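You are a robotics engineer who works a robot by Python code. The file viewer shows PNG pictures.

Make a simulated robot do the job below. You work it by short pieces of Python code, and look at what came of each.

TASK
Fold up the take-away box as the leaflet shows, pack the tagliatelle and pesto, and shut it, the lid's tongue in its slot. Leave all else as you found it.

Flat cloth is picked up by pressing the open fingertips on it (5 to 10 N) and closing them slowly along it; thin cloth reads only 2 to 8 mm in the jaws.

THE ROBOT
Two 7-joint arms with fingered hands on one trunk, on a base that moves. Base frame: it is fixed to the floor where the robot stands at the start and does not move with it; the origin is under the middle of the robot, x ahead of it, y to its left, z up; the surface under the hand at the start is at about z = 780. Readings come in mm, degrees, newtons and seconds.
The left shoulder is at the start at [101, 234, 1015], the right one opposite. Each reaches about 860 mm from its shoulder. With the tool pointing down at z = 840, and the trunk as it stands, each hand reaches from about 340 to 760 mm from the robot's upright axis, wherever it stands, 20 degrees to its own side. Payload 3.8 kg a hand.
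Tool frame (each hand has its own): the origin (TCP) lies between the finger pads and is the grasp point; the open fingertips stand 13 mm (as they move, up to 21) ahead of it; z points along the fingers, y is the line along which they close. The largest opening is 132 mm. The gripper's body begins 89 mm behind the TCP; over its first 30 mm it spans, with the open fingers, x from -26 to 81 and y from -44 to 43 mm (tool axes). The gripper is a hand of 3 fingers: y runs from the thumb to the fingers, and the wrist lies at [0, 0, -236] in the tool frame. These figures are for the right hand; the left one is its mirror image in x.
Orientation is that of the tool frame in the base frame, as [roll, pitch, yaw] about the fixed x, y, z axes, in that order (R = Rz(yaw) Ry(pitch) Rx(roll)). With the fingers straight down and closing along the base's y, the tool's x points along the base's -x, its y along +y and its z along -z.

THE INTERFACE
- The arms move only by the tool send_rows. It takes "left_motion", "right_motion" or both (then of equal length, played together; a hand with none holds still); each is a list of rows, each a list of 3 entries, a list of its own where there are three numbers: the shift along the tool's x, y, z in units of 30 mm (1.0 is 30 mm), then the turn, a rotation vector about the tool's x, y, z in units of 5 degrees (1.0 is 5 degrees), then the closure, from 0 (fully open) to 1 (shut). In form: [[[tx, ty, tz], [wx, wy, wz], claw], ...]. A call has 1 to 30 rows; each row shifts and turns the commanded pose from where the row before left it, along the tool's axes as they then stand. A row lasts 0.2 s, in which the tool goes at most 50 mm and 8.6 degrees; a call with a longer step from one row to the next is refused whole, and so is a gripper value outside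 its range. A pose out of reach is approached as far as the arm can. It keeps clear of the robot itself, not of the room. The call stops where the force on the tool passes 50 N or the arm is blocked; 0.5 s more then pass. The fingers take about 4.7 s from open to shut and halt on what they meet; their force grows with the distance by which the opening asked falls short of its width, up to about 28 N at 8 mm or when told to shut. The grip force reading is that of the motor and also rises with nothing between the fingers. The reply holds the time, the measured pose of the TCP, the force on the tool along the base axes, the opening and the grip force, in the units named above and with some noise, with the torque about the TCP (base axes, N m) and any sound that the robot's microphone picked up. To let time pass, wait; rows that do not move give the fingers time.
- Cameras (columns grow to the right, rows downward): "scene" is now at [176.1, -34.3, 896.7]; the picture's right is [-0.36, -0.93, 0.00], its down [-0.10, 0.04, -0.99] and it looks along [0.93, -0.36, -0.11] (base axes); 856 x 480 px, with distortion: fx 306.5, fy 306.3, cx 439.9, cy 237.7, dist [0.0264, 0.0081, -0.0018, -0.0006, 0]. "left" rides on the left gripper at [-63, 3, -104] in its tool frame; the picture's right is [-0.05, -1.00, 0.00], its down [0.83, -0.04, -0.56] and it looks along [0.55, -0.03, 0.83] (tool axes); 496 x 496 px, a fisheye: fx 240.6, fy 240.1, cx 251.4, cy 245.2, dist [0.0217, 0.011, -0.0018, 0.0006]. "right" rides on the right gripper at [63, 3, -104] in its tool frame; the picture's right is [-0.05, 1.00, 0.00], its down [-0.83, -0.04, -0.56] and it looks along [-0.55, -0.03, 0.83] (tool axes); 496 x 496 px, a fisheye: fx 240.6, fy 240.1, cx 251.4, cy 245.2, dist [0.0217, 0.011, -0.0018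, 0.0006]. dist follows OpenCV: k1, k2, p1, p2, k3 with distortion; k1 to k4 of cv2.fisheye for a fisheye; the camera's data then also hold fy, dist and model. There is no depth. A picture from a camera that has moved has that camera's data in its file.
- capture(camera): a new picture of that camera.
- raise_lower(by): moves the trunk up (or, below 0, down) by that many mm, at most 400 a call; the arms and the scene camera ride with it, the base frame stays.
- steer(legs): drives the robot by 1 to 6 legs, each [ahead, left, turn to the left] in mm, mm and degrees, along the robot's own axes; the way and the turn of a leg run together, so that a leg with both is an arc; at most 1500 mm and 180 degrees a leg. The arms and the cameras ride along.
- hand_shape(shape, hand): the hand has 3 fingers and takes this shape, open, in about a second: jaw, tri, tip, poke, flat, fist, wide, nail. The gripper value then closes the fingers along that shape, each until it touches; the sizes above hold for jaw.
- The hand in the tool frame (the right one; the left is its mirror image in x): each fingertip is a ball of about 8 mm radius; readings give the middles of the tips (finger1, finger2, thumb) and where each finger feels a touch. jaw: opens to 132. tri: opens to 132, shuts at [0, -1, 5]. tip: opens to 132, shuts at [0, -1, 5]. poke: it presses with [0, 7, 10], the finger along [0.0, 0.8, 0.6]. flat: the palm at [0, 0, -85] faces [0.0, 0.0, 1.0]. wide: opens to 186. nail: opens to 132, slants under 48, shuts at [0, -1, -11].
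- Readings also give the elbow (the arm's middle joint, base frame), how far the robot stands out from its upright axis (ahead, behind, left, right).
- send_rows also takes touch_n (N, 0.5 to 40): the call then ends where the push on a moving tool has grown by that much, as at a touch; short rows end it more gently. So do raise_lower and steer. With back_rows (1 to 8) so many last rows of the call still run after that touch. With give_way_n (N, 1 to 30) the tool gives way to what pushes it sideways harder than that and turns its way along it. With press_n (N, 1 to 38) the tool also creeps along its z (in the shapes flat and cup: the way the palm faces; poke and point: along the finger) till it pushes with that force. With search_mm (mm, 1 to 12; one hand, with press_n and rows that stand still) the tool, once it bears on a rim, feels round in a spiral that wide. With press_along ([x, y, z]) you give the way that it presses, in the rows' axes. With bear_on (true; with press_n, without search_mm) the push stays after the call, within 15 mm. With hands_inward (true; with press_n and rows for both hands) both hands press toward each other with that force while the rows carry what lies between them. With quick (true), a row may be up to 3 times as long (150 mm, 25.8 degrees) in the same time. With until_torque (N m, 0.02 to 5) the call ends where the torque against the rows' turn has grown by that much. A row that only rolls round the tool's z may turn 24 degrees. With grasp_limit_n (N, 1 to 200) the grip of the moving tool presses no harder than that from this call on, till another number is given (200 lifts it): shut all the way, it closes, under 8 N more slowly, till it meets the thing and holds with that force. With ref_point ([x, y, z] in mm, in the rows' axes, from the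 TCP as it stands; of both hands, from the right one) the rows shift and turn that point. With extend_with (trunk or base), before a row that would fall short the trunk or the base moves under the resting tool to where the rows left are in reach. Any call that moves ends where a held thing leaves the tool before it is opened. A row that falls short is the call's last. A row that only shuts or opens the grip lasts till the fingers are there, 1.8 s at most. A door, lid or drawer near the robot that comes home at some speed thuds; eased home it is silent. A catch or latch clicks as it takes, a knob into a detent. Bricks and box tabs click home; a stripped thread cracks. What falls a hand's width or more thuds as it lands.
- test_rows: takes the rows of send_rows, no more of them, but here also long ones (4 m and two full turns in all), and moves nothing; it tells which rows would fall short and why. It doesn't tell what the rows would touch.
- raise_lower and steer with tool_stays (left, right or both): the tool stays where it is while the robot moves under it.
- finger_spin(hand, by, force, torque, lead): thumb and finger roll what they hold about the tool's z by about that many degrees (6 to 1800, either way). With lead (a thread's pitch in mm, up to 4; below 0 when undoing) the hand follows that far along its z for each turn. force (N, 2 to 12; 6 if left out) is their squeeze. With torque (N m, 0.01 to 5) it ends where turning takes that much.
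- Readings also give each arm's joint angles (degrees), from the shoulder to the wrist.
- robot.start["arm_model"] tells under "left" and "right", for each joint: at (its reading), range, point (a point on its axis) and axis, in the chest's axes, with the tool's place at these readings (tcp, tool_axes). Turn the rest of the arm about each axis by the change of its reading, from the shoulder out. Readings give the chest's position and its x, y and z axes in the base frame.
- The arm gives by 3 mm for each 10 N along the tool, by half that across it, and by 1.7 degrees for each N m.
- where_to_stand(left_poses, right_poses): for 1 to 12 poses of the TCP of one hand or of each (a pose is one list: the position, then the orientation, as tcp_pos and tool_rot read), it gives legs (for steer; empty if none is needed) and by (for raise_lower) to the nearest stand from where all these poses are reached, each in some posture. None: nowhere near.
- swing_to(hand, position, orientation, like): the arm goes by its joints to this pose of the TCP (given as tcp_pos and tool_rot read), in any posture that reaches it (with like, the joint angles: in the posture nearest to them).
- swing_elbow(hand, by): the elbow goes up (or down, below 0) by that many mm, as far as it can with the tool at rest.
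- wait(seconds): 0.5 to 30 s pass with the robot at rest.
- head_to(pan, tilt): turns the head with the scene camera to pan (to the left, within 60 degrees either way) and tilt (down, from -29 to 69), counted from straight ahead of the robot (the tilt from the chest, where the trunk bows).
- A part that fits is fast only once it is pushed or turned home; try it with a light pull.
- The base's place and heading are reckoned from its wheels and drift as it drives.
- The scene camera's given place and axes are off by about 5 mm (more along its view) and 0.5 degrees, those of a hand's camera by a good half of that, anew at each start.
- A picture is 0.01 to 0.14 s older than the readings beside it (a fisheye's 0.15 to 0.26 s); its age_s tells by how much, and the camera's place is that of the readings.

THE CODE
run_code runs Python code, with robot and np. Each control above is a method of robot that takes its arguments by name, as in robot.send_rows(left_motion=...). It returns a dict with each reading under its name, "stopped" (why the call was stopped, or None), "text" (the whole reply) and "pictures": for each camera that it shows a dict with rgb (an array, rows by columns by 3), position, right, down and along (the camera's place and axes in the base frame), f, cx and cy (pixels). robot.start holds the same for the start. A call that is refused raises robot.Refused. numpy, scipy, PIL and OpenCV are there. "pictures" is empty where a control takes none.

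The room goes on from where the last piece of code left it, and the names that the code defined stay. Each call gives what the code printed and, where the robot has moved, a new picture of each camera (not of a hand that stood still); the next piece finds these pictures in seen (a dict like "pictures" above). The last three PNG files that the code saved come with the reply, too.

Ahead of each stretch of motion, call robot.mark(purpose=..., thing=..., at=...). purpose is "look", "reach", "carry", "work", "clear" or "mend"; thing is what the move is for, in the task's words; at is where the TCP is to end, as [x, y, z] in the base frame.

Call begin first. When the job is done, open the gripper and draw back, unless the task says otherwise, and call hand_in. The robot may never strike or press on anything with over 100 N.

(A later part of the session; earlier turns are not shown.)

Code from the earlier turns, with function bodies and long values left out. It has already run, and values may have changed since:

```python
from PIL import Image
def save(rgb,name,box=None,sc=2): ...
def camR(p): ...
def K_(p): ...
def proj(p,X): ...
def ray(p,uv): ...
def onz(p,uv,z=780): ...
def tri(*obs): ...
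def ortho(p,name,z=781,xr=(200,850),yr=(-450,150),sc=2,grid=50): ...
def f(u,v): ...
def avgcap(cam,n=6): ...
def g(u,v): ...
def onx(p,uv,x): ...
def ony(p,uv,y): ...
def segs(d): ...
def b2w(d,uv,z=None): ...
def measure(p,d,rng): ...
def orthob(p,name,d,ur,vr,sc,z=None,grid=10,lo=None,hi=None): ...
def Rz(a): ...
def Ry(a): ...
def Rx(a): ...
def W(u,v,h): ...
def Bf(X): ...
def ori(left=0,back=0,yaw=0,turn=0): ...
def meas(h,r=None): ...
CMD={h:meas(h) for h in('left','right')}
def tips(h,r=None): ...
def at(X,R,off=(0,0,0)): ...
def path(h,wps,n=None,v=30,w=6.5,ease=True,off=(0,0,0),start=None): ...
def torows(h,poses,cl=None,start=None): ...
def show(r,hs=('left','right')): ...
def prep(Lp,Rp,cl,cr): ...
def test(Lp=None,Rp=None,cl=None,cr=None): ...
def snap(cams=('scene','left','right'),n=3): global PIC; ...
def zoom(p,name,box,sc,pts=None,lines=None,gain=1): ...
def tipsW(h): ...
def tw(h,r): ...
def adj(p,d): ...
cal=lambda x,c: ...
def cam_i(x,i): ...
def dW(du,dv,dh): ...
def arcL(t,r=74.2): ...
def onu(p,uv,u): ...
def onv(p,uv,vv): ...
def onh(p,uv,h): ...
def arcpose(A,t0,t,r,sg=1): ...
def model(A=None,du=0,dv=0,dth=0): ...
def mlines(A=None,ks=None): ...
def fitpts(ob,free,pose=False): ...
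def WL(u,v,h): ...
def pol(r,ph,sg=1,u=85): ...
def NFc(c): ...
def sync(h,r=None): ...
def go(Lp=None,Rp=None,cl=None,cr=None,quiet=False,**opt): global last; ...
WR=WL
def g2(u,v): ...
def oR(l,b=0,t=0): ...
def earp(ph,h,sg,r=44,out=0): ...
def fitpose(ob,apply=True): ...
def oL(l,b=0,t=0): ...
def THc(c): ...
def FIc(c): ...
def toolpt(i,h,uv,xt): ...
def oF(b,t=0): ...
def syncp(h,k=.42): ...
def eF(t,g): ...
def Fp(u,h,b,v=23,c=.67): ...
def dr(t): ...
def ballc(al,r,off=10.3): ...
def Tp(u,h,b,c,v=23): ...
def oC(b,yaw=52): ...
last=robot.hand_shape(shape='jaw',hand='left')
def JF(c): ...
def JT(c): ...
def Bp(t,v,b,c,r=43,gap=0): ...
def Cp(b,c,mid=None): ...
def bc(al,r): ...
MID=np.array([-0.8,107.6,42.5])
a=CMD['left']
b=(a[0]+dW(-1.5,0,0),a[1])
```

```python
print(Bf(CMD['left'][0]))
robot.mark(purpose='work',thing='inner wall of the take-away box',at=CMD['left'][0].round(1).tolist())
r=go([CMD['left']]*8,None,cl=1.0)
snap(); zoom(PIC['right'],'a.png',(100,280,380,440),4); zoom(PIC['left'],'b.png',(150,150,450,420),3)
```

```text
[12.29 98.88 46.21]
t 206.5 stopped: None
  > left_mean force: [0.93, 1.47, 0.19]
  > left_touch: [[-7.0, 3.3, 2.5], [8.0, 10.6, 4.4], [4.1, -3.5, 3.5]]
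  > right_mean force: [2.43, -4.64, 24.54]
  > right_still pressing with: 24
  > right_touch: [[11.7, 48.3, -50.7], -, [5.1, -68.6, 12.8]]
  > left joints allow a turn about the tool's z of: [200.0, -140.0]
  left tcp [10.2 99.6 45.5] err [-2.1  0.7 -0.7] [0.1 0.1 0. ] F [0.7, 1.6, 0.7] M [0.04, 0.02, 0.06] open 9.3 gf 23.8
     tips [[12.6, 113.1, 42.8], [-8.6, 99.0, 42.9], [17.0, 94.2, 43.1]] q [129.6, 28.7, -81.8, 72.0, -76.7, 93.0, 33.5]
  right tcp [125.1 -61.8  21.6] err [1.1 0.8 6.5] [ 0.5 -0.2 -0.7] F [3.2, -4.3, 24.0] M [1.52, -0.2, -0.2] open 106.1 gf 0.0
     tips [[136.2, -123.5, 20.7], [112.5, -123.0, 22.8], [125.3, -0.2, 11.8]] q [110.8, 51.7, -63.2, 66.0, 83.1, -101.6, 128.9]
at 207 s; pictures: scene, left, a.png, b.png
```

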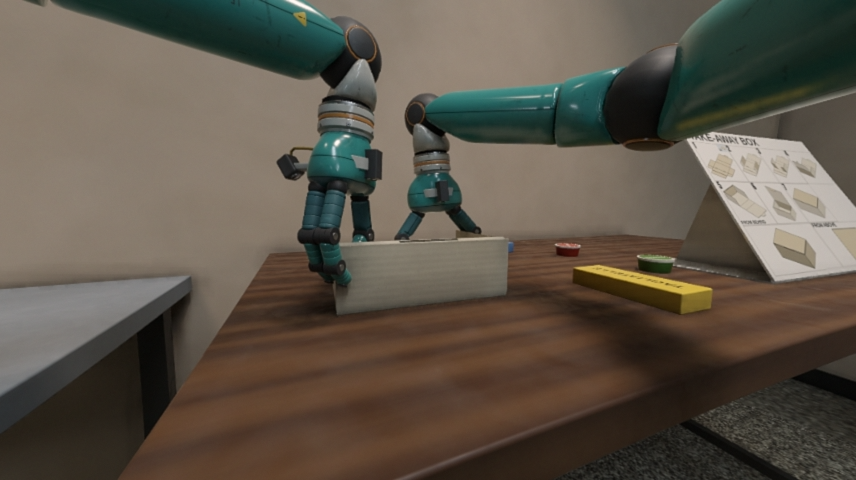

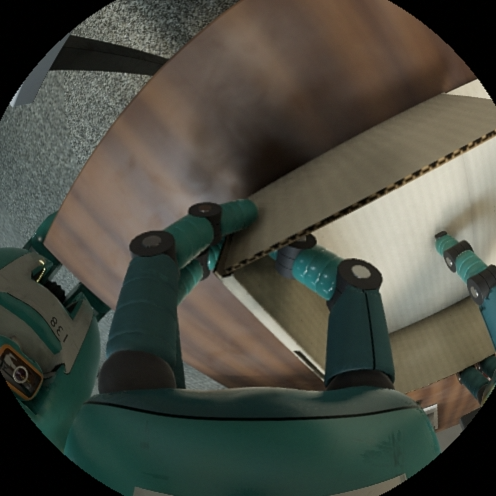

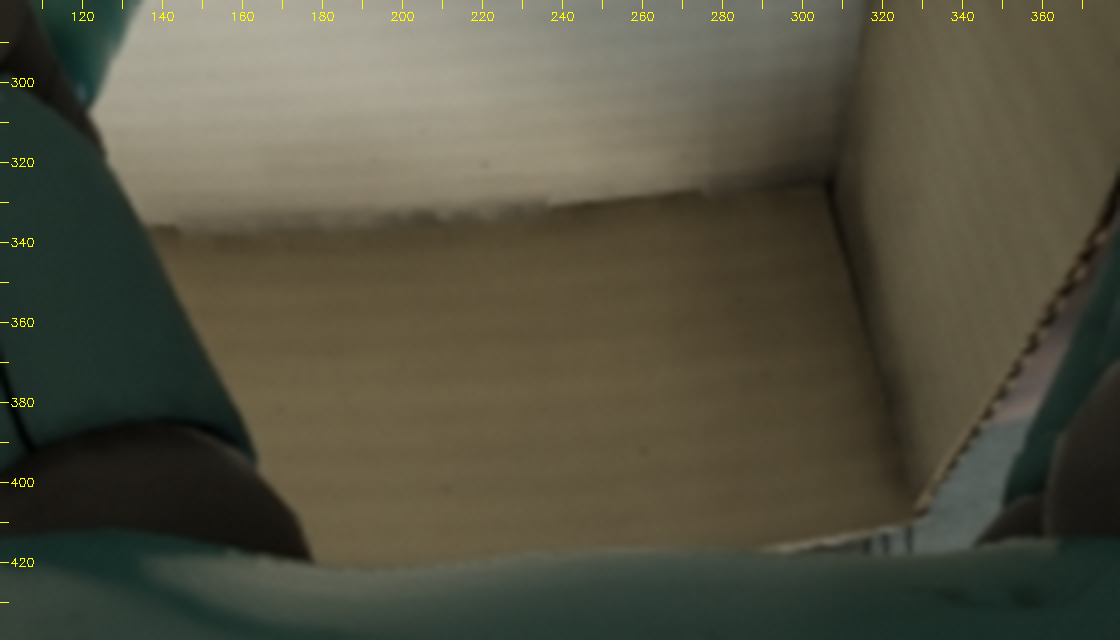

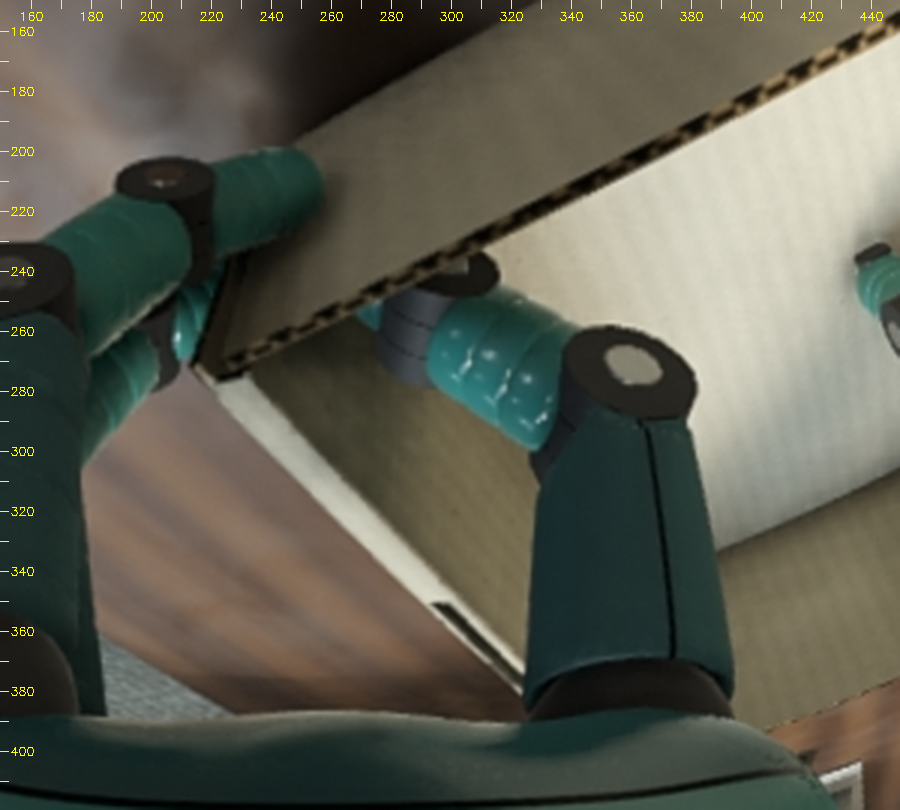

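```python
print(last['text'])
snap(n=8)
p=PIC['right']
for uv in [(238,331),(274,327),(144,336),(306,325),(180,337),(220,335.5)]:
    print(uv,onh(p,uv,2.4).round(1),onu(p,uv,8).round(1))
zoom(p,'a.png',(200,305,320,350),10,gain=1.5)
zoom(PIC['scene'],'b.png',(320,220,520,325),7,lines=mlines(ks=['F','F1','R']),gain=1.2)
zoom(PIC['scene'],'c.png',(320,220,520,325),7,gain=1.2)
```

```text
time: 206.5
left_tcp_pos: [523.7, -51.7, 825.5]
left_tool_rot: [174.1, 0.0, -127.6]
left_force: [0.7, 1.6, 0.7]
left_mean force: [0.93, 1.47, 0.19]
left_moment: [0.04, 0.02, 0.06]
left_opening: 9.3
left_gripper_force: 23.8
left_shape: jaw
left_fingertips: [[-12.2, 6.0, 3.3], [11.9, 14.2, 4.1], [0.2, -8.9, 1.5]]
left_touch: [[-7.0, 3.3, 2.5], [8.0, 10.6, 4.4], [4.1, -3.5, 3.5]]
left_joint angles: [129.6, 28.7, -81.8, 72.0, -76.7, 93.0, 33.5]
left_elbow: [417.6, 207.7, 1062.4]
right_tcp_pos: [638.2, -213.4, 801.6]
right_tool_rot: [175.1, 2.6, -0.8]
right_force: [3.2, -4.3, 24.0]
right_mean force: [2.43, -4.64, 24.54]
right_still pressing with: 24
right_moment: [1.52, -0.2, -0.2]
right_opening: 106.1
right_gripper_force: 0.0
right_shape: nail
right_fingertips: [[11.8, 61.3, 5.6], [-12.0, 61.2, 4.6], [-0.1, -62.2, 4.5]]
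right_touch: [[11.7, 48.3, -50.7], -, [5.1, -68.6, 12.8]]
right_joint angles: [110.8, 51.7, -63.2, 66.0, 83.1, -101.6, 128.9]
right_elbow: [402.7, -356.2, 1005.7]
left joints allow a turn about the tool's z of: [200.0, -140.0]
trunk travel left (down, up): [-307.0, 174.0]
robot x, y, heading: [2.1, 0.0, 0.1]
stands out: [732.0, 289.0, 299.0, 427.0]
chest position: [53.1, 1.6, 1007.7]
chest axes: [[0.8482, -0.0001, -0.5297], [0.0, 1.0, -0.0003], [0.5297, 0.0003, 0.8482]]
head pan, tilt: [-21.0, 6.1]
(238, 331) [ 14.3 -43.4   2.4] [  8.  -43.   -1.9]
(274, 327) [ 14.5 -74.3   2.4] [  8. -75.  -2.]
(144, 336) [13.9 42.3  2.4] [ 8.  45.6 -1.6]
(306, 325) [  10.8 -102.8    2.4] [   8.  -103.5    0.6]
(180, 337) [10.9  8.5  2.4] [8.  9.6 0.5]
(220, 335.5) [  9.6 -27.2   2.4] [  8.  -27.    1.3]
at 207 s; pictures: a.png, b.png, c.png
```

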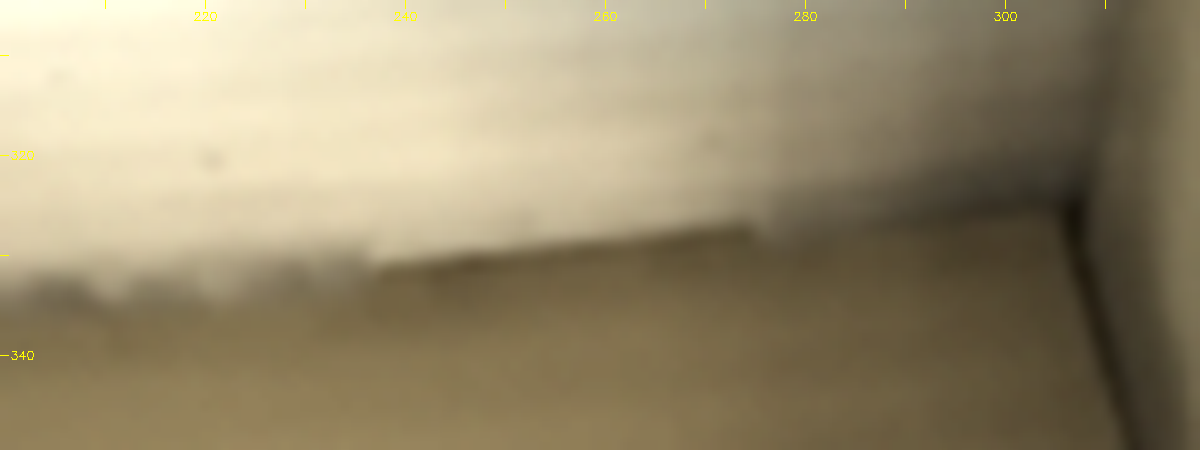

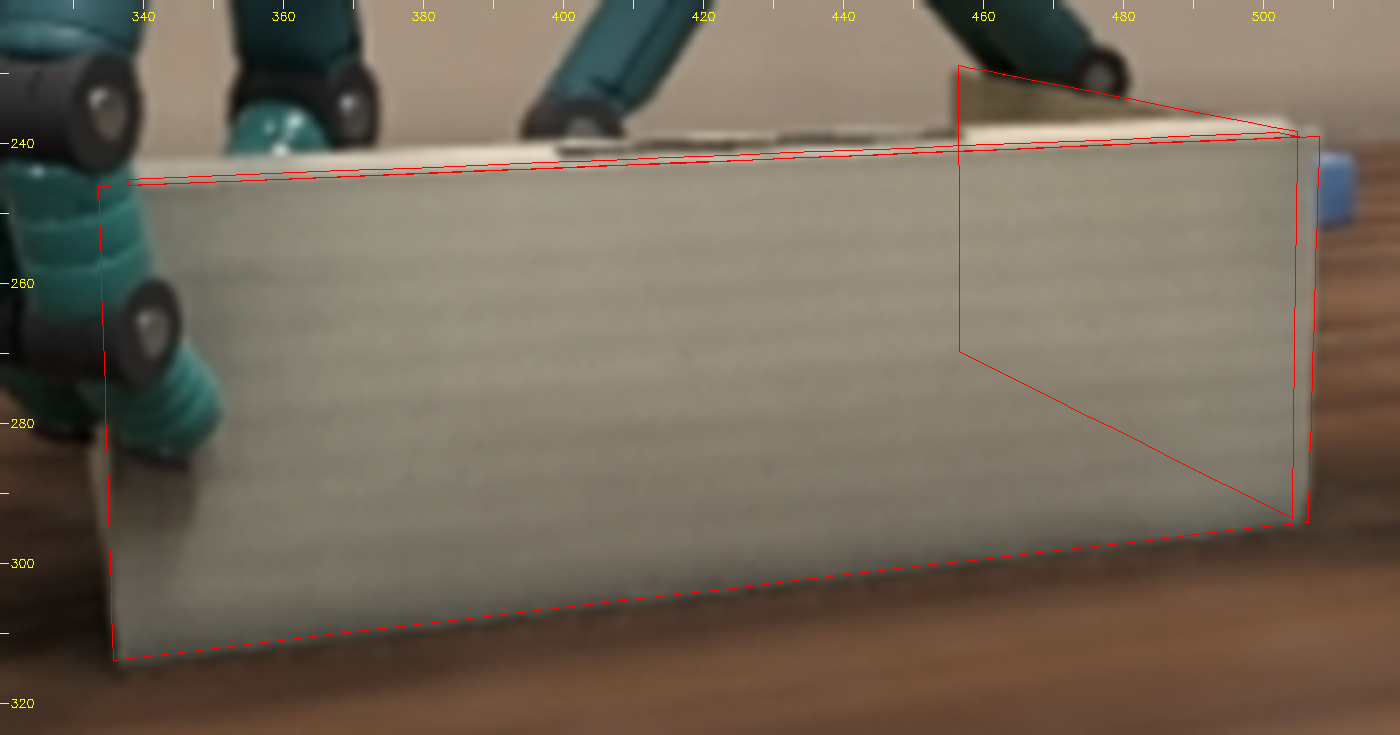

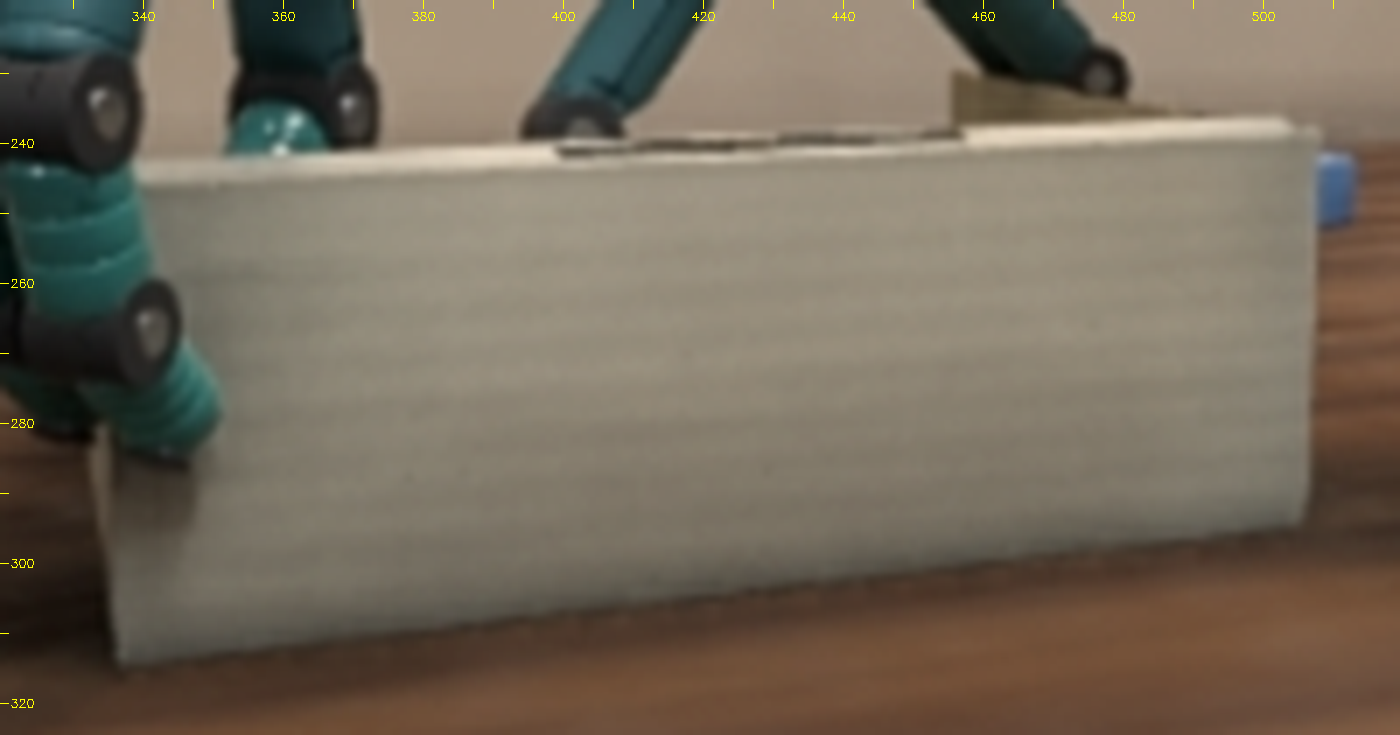

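```python
p0,R_=CMD['left']
tg=(p0+dW(-5,1.2,-0.5),R_)
robot.mark(purpose='work',thing='inner wall of the take-away box',at=tg[0].round(1).tolist())
r=go(path('left',[tg],n=5),None,cl=1.0)
snap(n=5)
p=PIC['right']
zoom(p,'a.png',(200,305,320,350),10,gain=1.5)
zoom(PIC['scene'],'b.png',(320,220,520,325),7,lines=mlines(ks=['F','F1','R']),gain=1.2)
```

```text
t 207.9 stopped: None
  > left_touch: [[-7.0, 0.0, 1.3], [8.1, 7.0, 3.3], [-0.4, -2.7, 2.3]]
  > right_still pressing with: 24
  > right_touch: [[12.3, 49.6, -52.6], -, [5.3, -67.7, 11.9]]
  > left joints allow a turn about the tool's z of: [200.0, -140.0]
  left tcp [  7.7 101.7  45.2] err [ 0.4  1.6 -0.5] [-0.  -0.2 -0. ] F [4.1, 1.1, 0.9] M [0.02, 0.03, -0.03] open 6.5 gf 28.1
     tips [[12.8, 113.3, 43.8], [-8.2, 98.5, 42.8], [11.9, 98.4, 42.0]] q [129.6, 29.4, -81.8, 73.5, -76.8, 92.8, 34.3]
  right tcp [124.9 -61.6  21.5] err [0.9 1.  6.4] [ 0.5 -0.1 -0.6] F [0.4, -5.0, 25.8] M [1.54, -0.17, -0.1] open 105.4 gf 0.0
     tips [[137.5, -122.6, 20.6], [112.4, -122.9, 22.7], [125.0, -0.0, 11.7]] q [110.9, 51.7, -63.2, 66.1, 83.2, -101.7, 128.9]
at 208 s; pictures: scene, a.png, b.png
```

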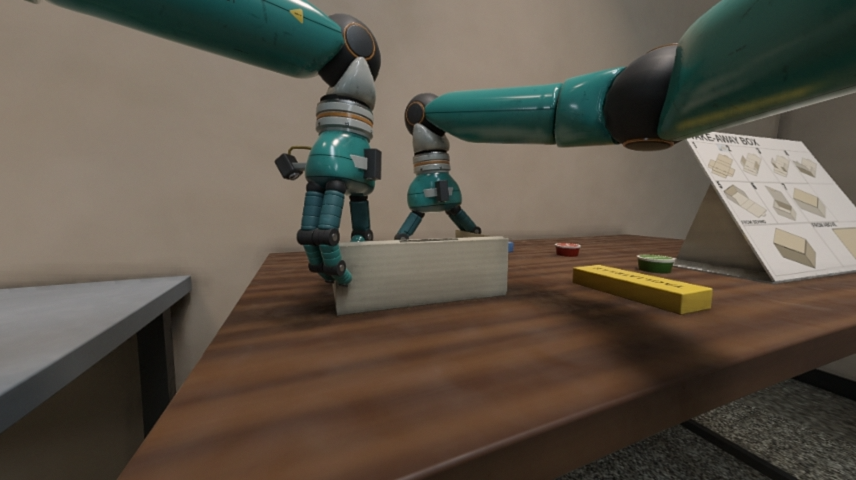

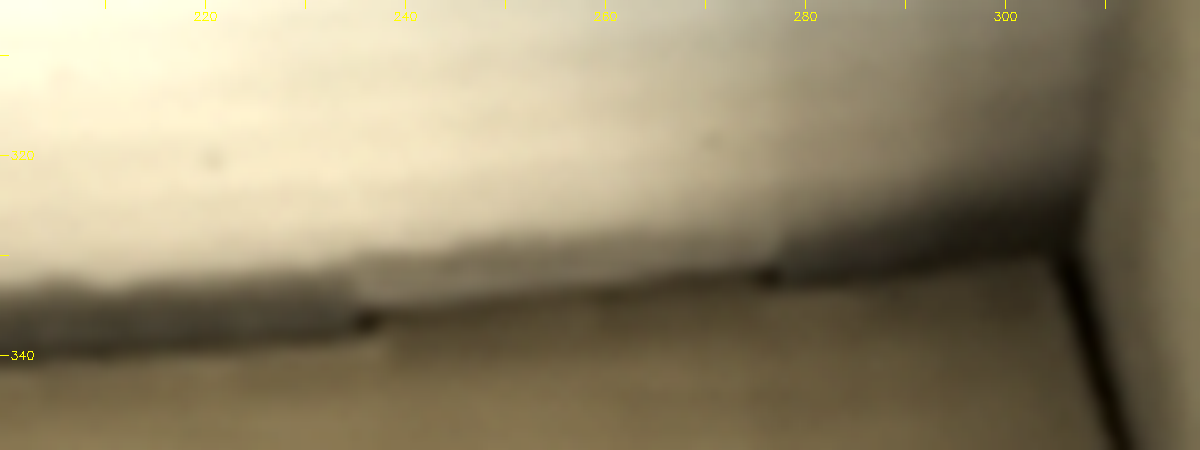

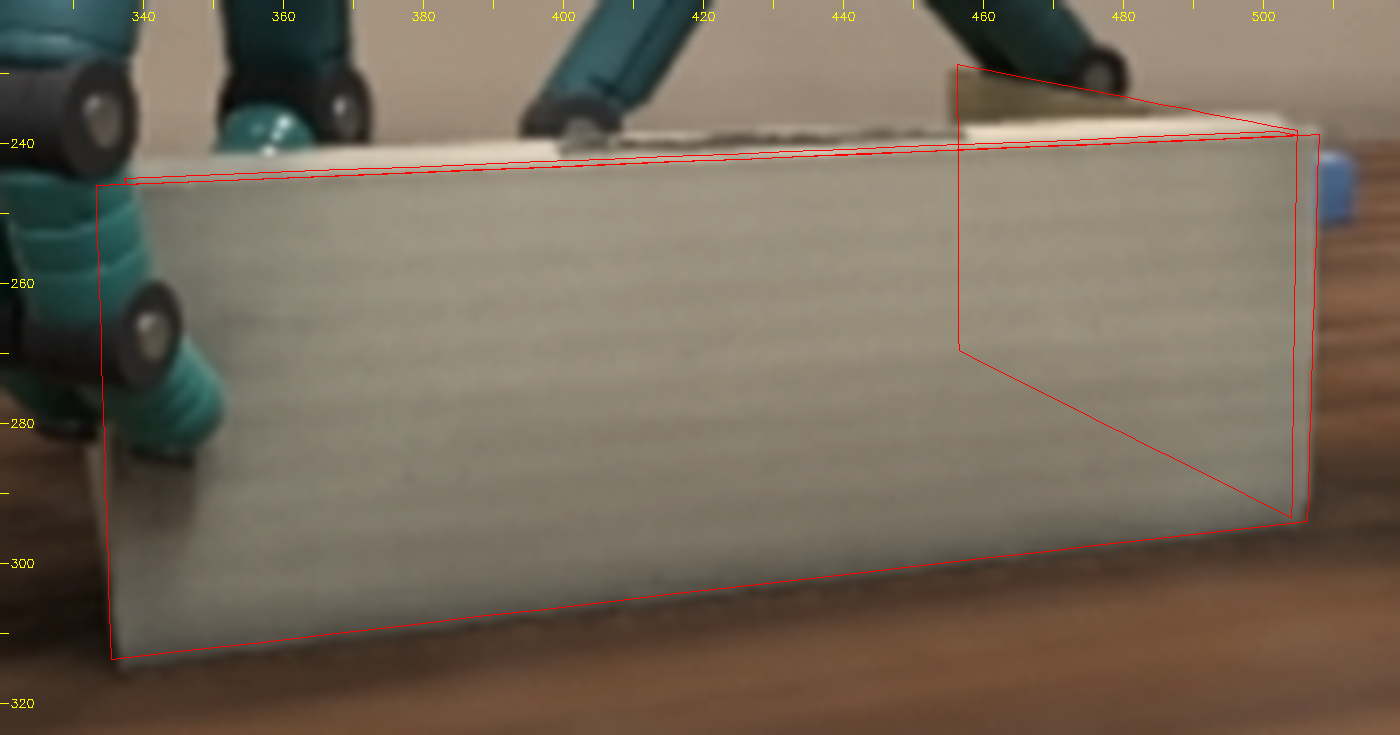

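```python
for uv in [(240,335.5),(274,331.5),(236,336.5),(276.5,332.3),(220,339.8)]:
    print(uv,onh(p,uv,2.4).round(1),onu(p,uv,7).round(1))
p0,R_=CMD['left']
tg=(p0+dW(0.5,0,-7),R_)
robot.mark(purpose='work',thing='inner wall of the take-away box',at=tg[0].round(1).tolist())
r=go(path('left',[tg],n=6),None,cl=1.0,touch_n=28)
snap(n=5)
p=PIC['right']
zoom(p,'a.png',(200,305,320,350),10,gain=1.5)
zoom(PIC['scene'],'b.png',(320,220,520,325),7,lines=mlines(ks=['F','F1','R']),gain=1.2)
```

```text
(240, 335.5) [  5.8 -42.7   2.4] [  7.  -42.8   3.2]
(274, 331.5) [  6.5 -72.7   2.4] [  7.  -72.7   2.7]
(236, 336.5) [  4.7 -39.1   2.4] [  7.  -39.3   3.9]
(276.5, 332.3) [  4.6 -75.    2.4] [  7.  -74.7   3.9]
(220, 339.8) [  1.3 -24.4   2.4] [  7.  -25.2   6. ]
t 209.3 stopped: None
  > left_touch: [[-6.5, 0.2, 2.0], [8.7, 6.6, 3.0], [0.8, -1.1, 2.3]]
  > right_still pressing with: 24
  > right_touch: [[12.4, 48.3, -51.0], -, [5.1, -68.3, 13.1]]
  > left joints allow a turn about the tool's z of: [200.0, -140.0]
  left tcp [  7.7 101.2  44.5] err [-0.1  1.1  5.8] [-0.1 -0.3 -0. ] F [1.5, 4.2, 12.2] M [0.03, 0.04, -0.04] open 6.6 gf 27.4
     tips [[12.8, 112.8, 43.1], [-8.2, 98.0, 42.1], [12.3, 97.1, 43.4]] q [129.4, 29.3, -81.8, 73.4, -77.0, 92.6, 34.3]
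  right tcp [124.7 -61.7  21.7] err [0.7 0.9 6.6] [ 0.4 -0.1 -0.7] F [2.2, -4.7, 23.7] M [1.5, -0.13, -0.11] open 105.3 gf 0.2
     tips [[135.9, -121.8, 21.0], [112.1, -122.9, 23.0], [124.9, -0.1, 11.8]] q [110.8, 51.7, -63.3, 66.0, 83.1, -101.7, 128.8]
at 209 s; pictures: scene, a.png, b.png
```

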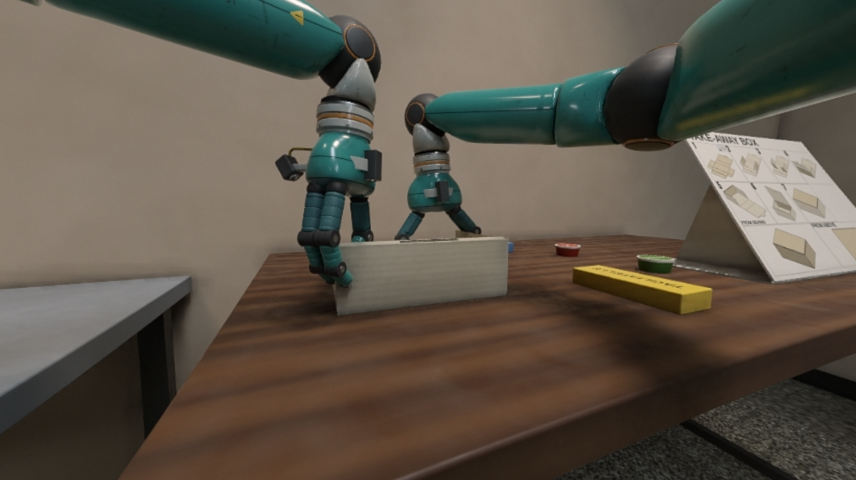

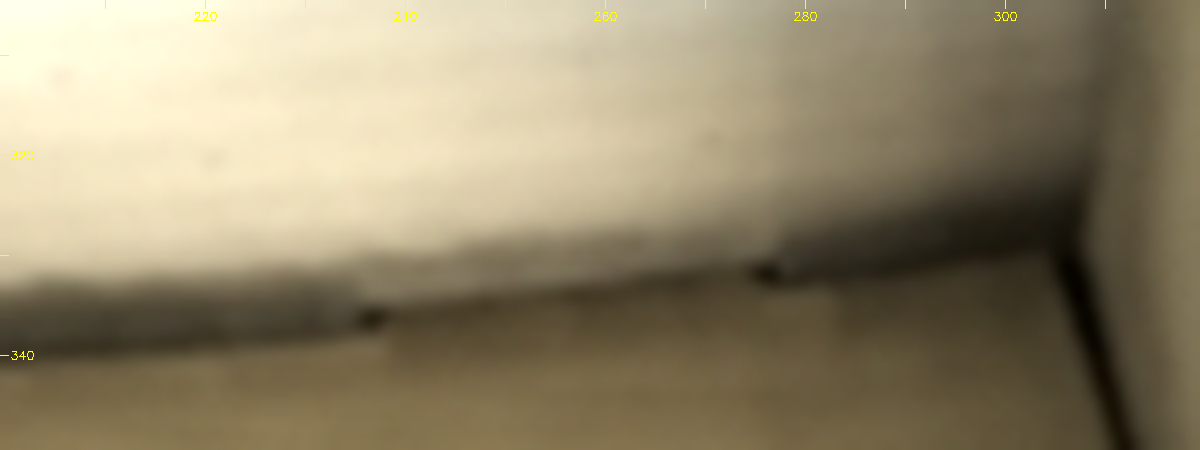

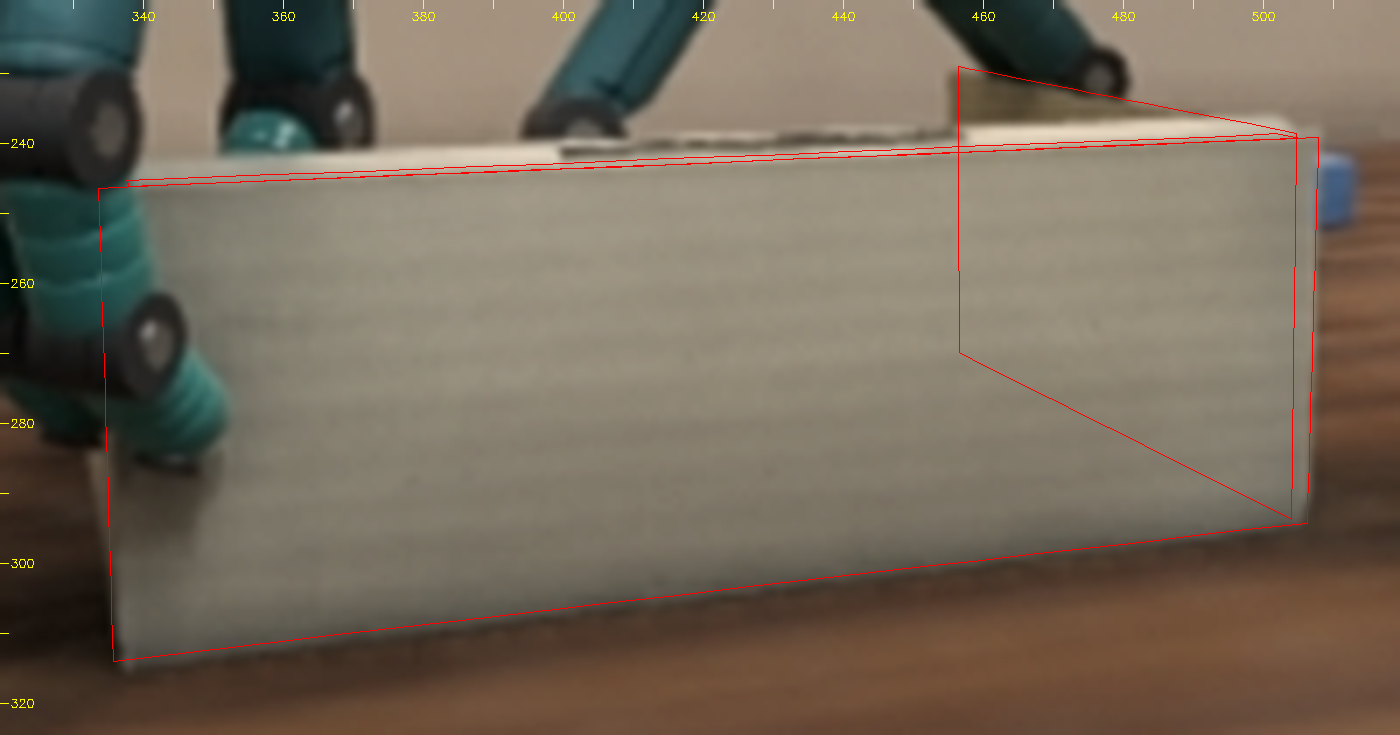

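```python
syncp('right')
Rr=oR(-9,0); off=THc(0.2)
t0=Bf(CMD['right'][0]+CMD['right'][1]@off); print(t0)
wps=[at(W(t0[0]-2,t0[1],45),Rr,off),at(W(100,t0[1]-2,98),Rr,off),at(W(50,-30,112),Rr,off),at(WR(7.5,-45,105),Rr,off)]
P=path('right',wps,off=off,v=25)
r=test(None,P)
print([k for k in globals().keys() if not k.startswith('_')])
```

```text
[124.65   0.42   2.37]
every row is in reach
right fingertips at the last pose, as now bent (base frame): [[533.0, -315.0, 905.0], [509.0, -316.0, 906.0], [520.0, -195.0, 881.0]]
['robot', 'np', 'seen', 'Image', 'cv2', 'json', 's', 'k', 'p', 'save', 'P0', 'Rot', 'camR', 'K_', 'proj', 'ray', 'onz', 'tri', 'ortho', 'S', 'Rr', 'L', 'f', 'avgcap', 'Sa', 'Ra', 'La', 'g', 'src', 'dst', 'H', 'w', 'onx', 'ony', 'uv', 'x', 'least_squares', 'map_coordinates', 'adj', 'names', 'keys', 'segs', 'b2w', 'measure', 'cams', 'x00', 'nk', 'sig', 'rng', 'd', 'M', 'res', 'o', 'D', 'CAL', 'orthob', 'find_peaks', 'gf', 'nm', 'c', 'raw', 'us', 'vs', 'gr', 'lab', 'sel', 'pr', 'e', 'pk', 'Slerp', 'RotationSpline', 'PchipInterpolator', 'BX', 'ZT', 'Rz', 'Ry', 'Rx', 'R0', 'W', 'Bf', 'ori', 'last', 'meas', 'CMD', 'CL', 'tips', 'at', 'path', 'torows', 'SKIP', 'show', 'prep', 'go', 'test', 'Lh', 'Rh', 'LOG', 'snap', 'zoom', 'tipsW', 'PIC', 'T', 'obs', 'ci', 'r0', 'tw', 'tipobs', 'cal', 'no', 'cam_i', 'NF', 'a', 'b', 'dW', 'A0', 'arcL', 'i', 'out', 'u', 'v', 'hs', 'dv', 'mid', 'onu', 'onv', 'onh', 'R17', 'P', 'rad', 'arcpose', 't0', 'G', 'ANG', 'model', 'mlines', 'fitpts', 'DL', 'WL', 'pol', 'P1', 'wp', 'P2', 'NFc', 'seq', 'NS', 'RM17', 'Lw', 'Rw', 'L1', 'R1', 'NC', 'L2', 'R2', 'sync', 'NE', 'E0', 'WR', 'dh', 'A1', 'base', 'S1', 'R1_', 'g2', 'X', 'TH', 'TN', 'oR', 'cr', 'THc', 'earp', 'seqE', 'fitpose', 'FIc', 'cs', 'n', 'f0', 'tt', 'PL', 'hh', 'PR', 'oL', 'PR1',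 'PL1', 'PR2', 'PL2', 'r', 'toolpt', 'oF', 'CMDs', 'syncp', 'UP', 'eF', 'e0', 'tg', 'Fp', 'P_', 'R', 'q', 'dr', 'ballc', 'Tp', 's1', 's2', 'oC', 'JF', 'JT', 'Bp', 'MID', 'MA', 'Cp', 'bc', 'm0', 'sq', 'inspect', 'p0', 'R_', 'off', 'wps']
at 209 s; pictures: scene
```

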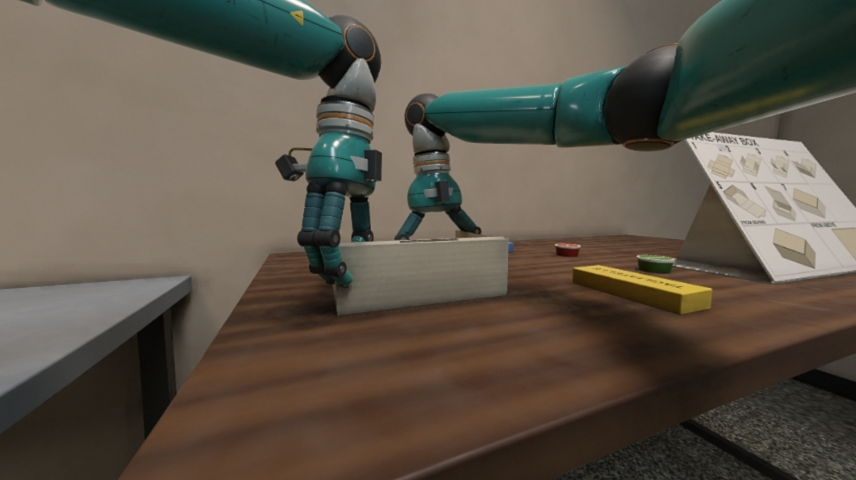

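```python
robot.mark(purpose='reach',thing='top of the inner wall of the take-away box',at=P[-1][0].round(1).tolist())
r=go(None,P)
snap(n=4)
zoom(PIC['right'],'a.png',(60,130,400,380),3.5,lines=mlines(ks=['F1','R']),gain=1.2)
zoom(PIC['scene'],'b.png',(320,190,560,325),6,lines=mlines(ks=['F','F1','R']),gain=1.2)
```

```text
t 211.8 stopped: None
  > left_touch: [[-7.1, -0.6, 1.7], [8.6, 6.5, 3.3], [-1.0, -0.4, 1.7]]
  > right joints allow a turn about the tool's z of: [30.0, -310.0]
  left tcp [  7.7 100.9  44.5] err [-0.1  0.8  5.8] [-0.1 -0.2 -0. ] F [0.2, 4.2, 12.3] M [-0.02, 0.05, 0.01] open 6.6 gf 28.1
     tips [[12.8, 112.5, 43.1], [-8.2, 97.7, 42.1], [12.3, 96.8, 43.4]] q [129.6, 29.3, -81.7, 73.6, -76.9, 92.7, 34.4]
  right tcp [  10.  -103.9  116.9] err [ 2.5  1.7 -0.5] [-2.9  0.7  0.3] F [-0.5, 0.8, 0.1] M [0.01, 0.02, -0.01] open 105.4 gf 0.0
     tips [[22.3, -163.4, 123.8], [-1.6, -164.8, 125.2], [9.9, -43.5, 99.3]] q [130.0, 74.0, -81.7, 100.9, 100.4, -102.7, 144.7]
at 212 s; pictures: scene, right, a.png, b.png
```

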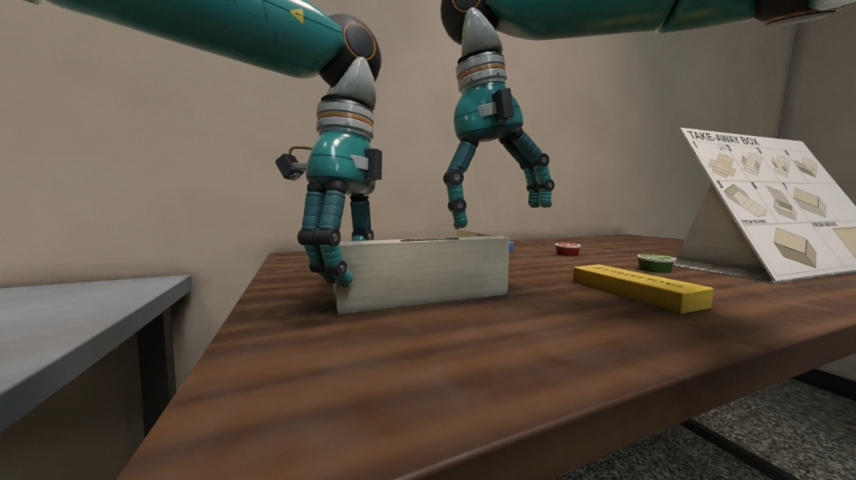

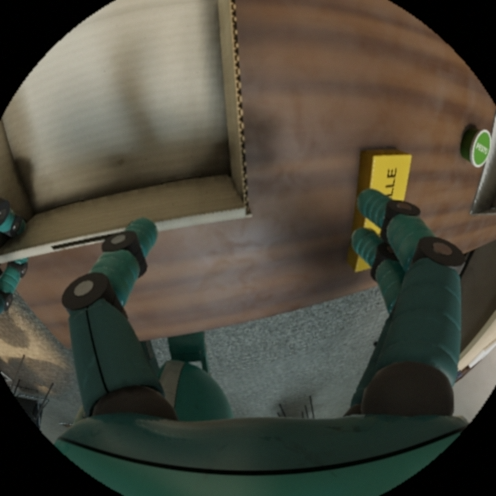

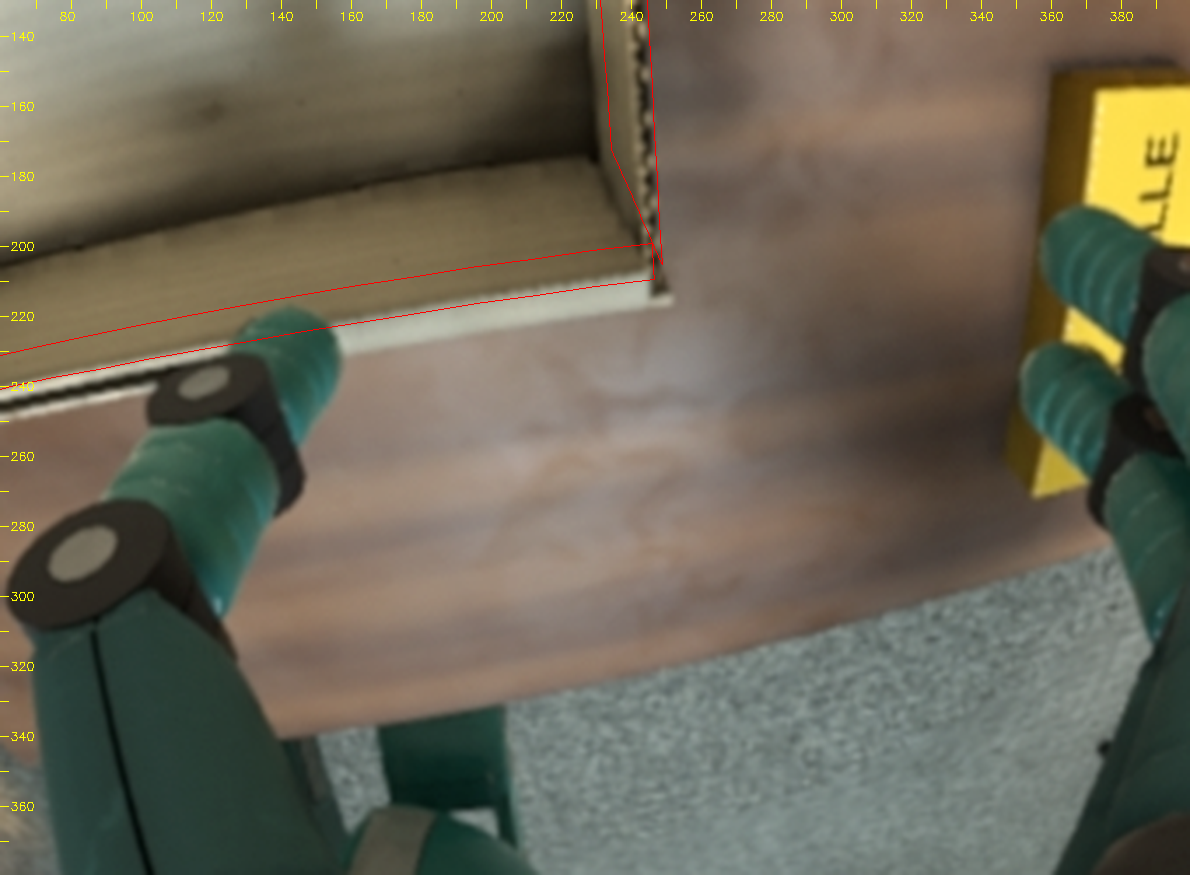

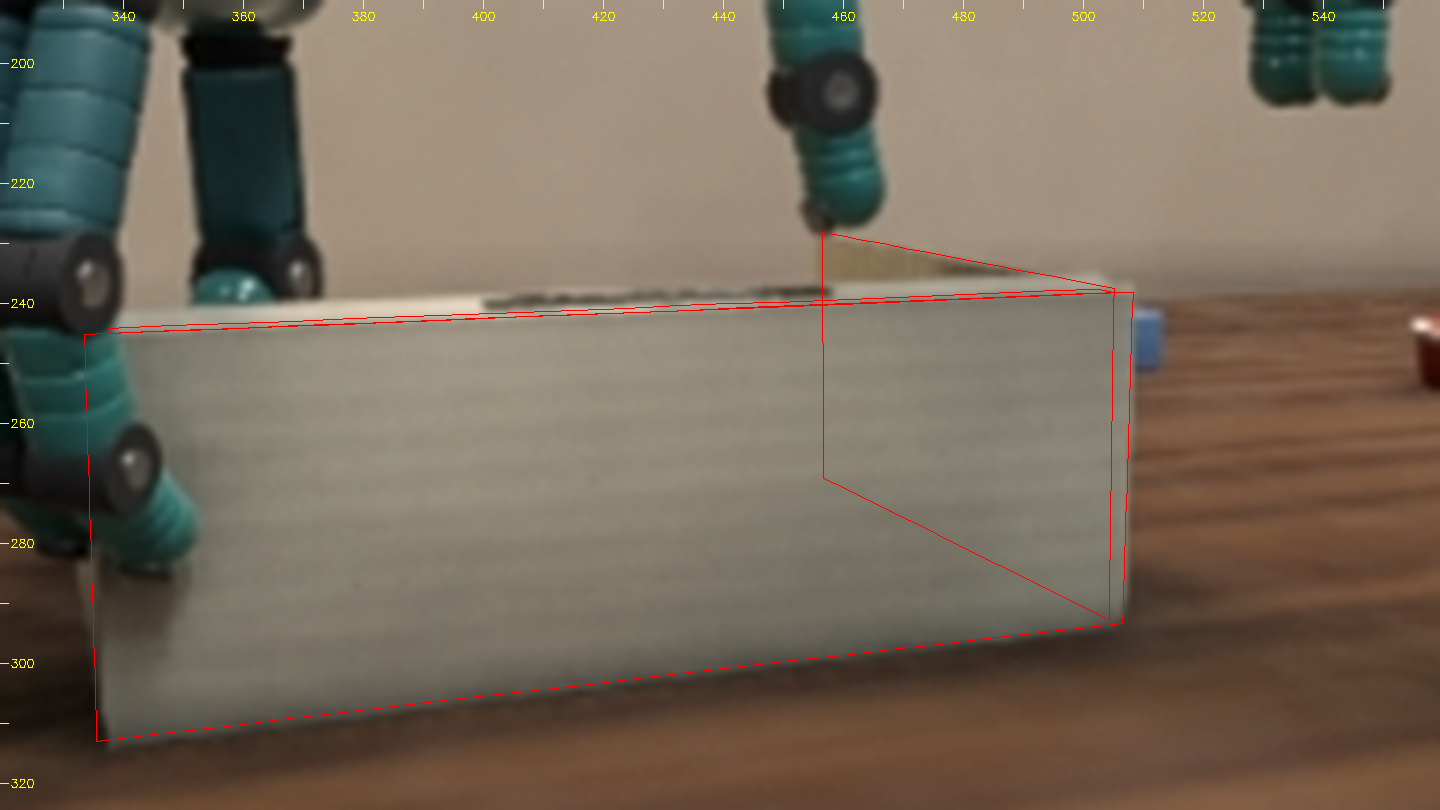

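```python
p=PIC['right']
for uv,h in [((245,207),80.5),((158,222.5),80.5),((60,239),80.5),((251,217),76.5),((158,231),76.5),((60,250),76.5),((246,212),76),((242,135),76),((228,175),6),((100,197.5),6)]:
    print(uv,onh(p,uv,h).round(1))
X,e=tri((p,(245,207.5)),(PIC['scene'],(503,235)));print(Bf(X),e)
X,e=tri((p,(251.5,216)),(PIC['scene'],(508.5,238.5)));print(Bf(X),e)
X,e=tri((p,(143,231)),(PIC['scene'],(460.5,221)));print('thumb',Bf(X),e)
print(proj(p,W(*tips('right')[2])),proj(PIC['scene'],W(*tips('right')[2])))
zoom(PIC['left'],'a.png',(150,60,496,420),3,lines=mlines(ks=['F1','L','floor']))
```

```text
(245, 207) [   3.9 -102.4   80.5]
(158, 222.5) [  2.1 -47.4  80.5]
(60, 239) [ 3.3 25.4 80.5]
(251, 217) [  -5.8 -106.6   76.5]
(158, 231) [ -5.9 -45.   76.5]
(60, 250) [-7.2 33.1 76.5]
(246, 212) [  -1.9 -103.6   76. ]
(242, 135) [  47.7 -103.9   76. ]
(228, 175) [   2.5 -100.4    6. ]
(100, 197.5) [ 1.7 21.   6. ]
[   3.43 -102.41   80.  ] [0.1, 0.1]
[  -4.66 -106.33   76.3 ] [0.7, 0.7]
thumb [  7.58 -42.6   99.1 ] [0.1, 0.1]
[[143.5  227.33]] [[460.37 220.73]]
at 212 s; pictures: a.png
```

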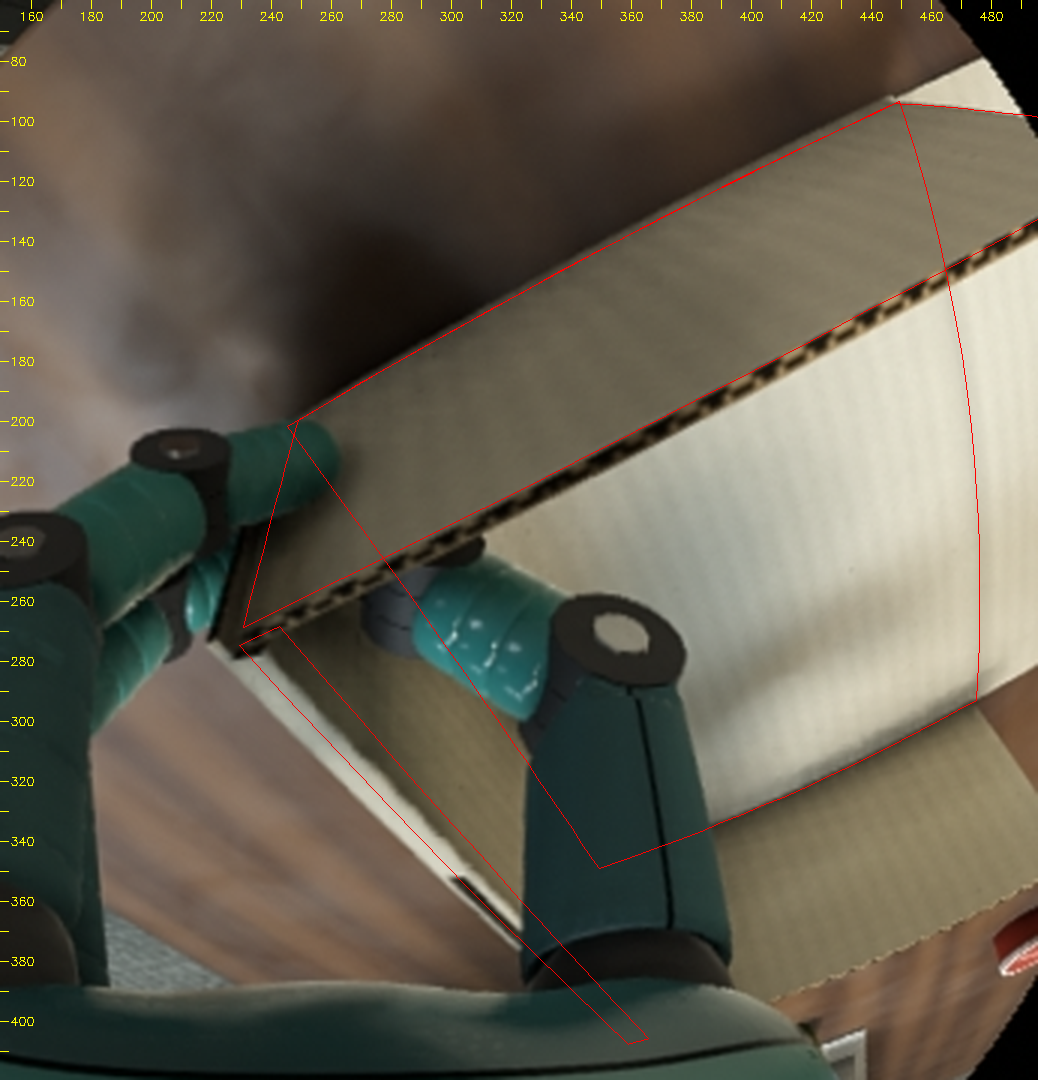

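```python
CMD['right']=meas('right')
p0,R_=CMD['right']
P=[(p0+dW(-3,0,-1.5),R_),(p0+dW(-5,0,-4.5),R_),(p0+dW(-5,0,-8),R_),(p0+dW(-5,0,-12),R_)]
robot.mark(purpose='work',thing='inner wall of the take-away box: press its top down',at=P[-1][0].round(1).tolist())
r=go(None,P,touch_n=6,quiet=True)
dn=(CMD['right'][1].T@np.array([0,0,-1.])).tolist()
r=go(None,[CMD['right']]*7,press_n=26,press_along=dn,bear_on=True)
snap(n=4)
zoom(PIC['right'],'a.png',(20,130,300,300),4.5,gain=1.3)
zoom(PIC['scene'],'b.png',(320,190,560,325),6,lines=mlines(ks=['F','F1','R']),gain=1.2)
```

```text
t 214.9 stopped: None
  > left_mean force: [2.25, 3.45, 11.69]
  > left_touch: [[-6.7, -0.1, 2.5], [7.9, 7.2, 3.5], [1.2, -2.4, 2.1]]
  > right_mean force: [-1.16, -3.05, 21.04]
  > right_still pressing with: 26
  > right_touch: [-, -, [1.9, -65.4, 13.1]]
  > right joints allow a turn about the tool's z of: [20.0, -320.0]
  left tcp [  7.3 101.   44.5] err [-0.5  0.9  5.8] [-0.1 -0.3 -0. ] F [2.8, 3.7, 11.3] M [0.03, -0.02, -0.02] open 6.7 gf 27.7
     tips [[12.4, 112.6, 43.1], [-8.6, 97.8, 42.1], [12.3, 97.0, 42.0]] q [129.5, 29.3, -81.7, 73.5, -77.0, 92.6, 34.4]
  right tcp [   3.4 -101.7  103.7] err [-0.2 -0.3  7.6] [0. 0. 0.] F [-1.2, -5.8, 26.1] M [1.51, -0.01, 0.12] open 105.1 gf 0.2
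     tips [[15.9, -161.4, 107.7], [-8.0, -163.0, 108.8], [2.7, -43.3, 90.0]] q [127.6, 76.1, -80.6, 103.6, 100.5, -99.3, 145.0]
at 215 s; pictures: scene, right, a.png, b.png
```

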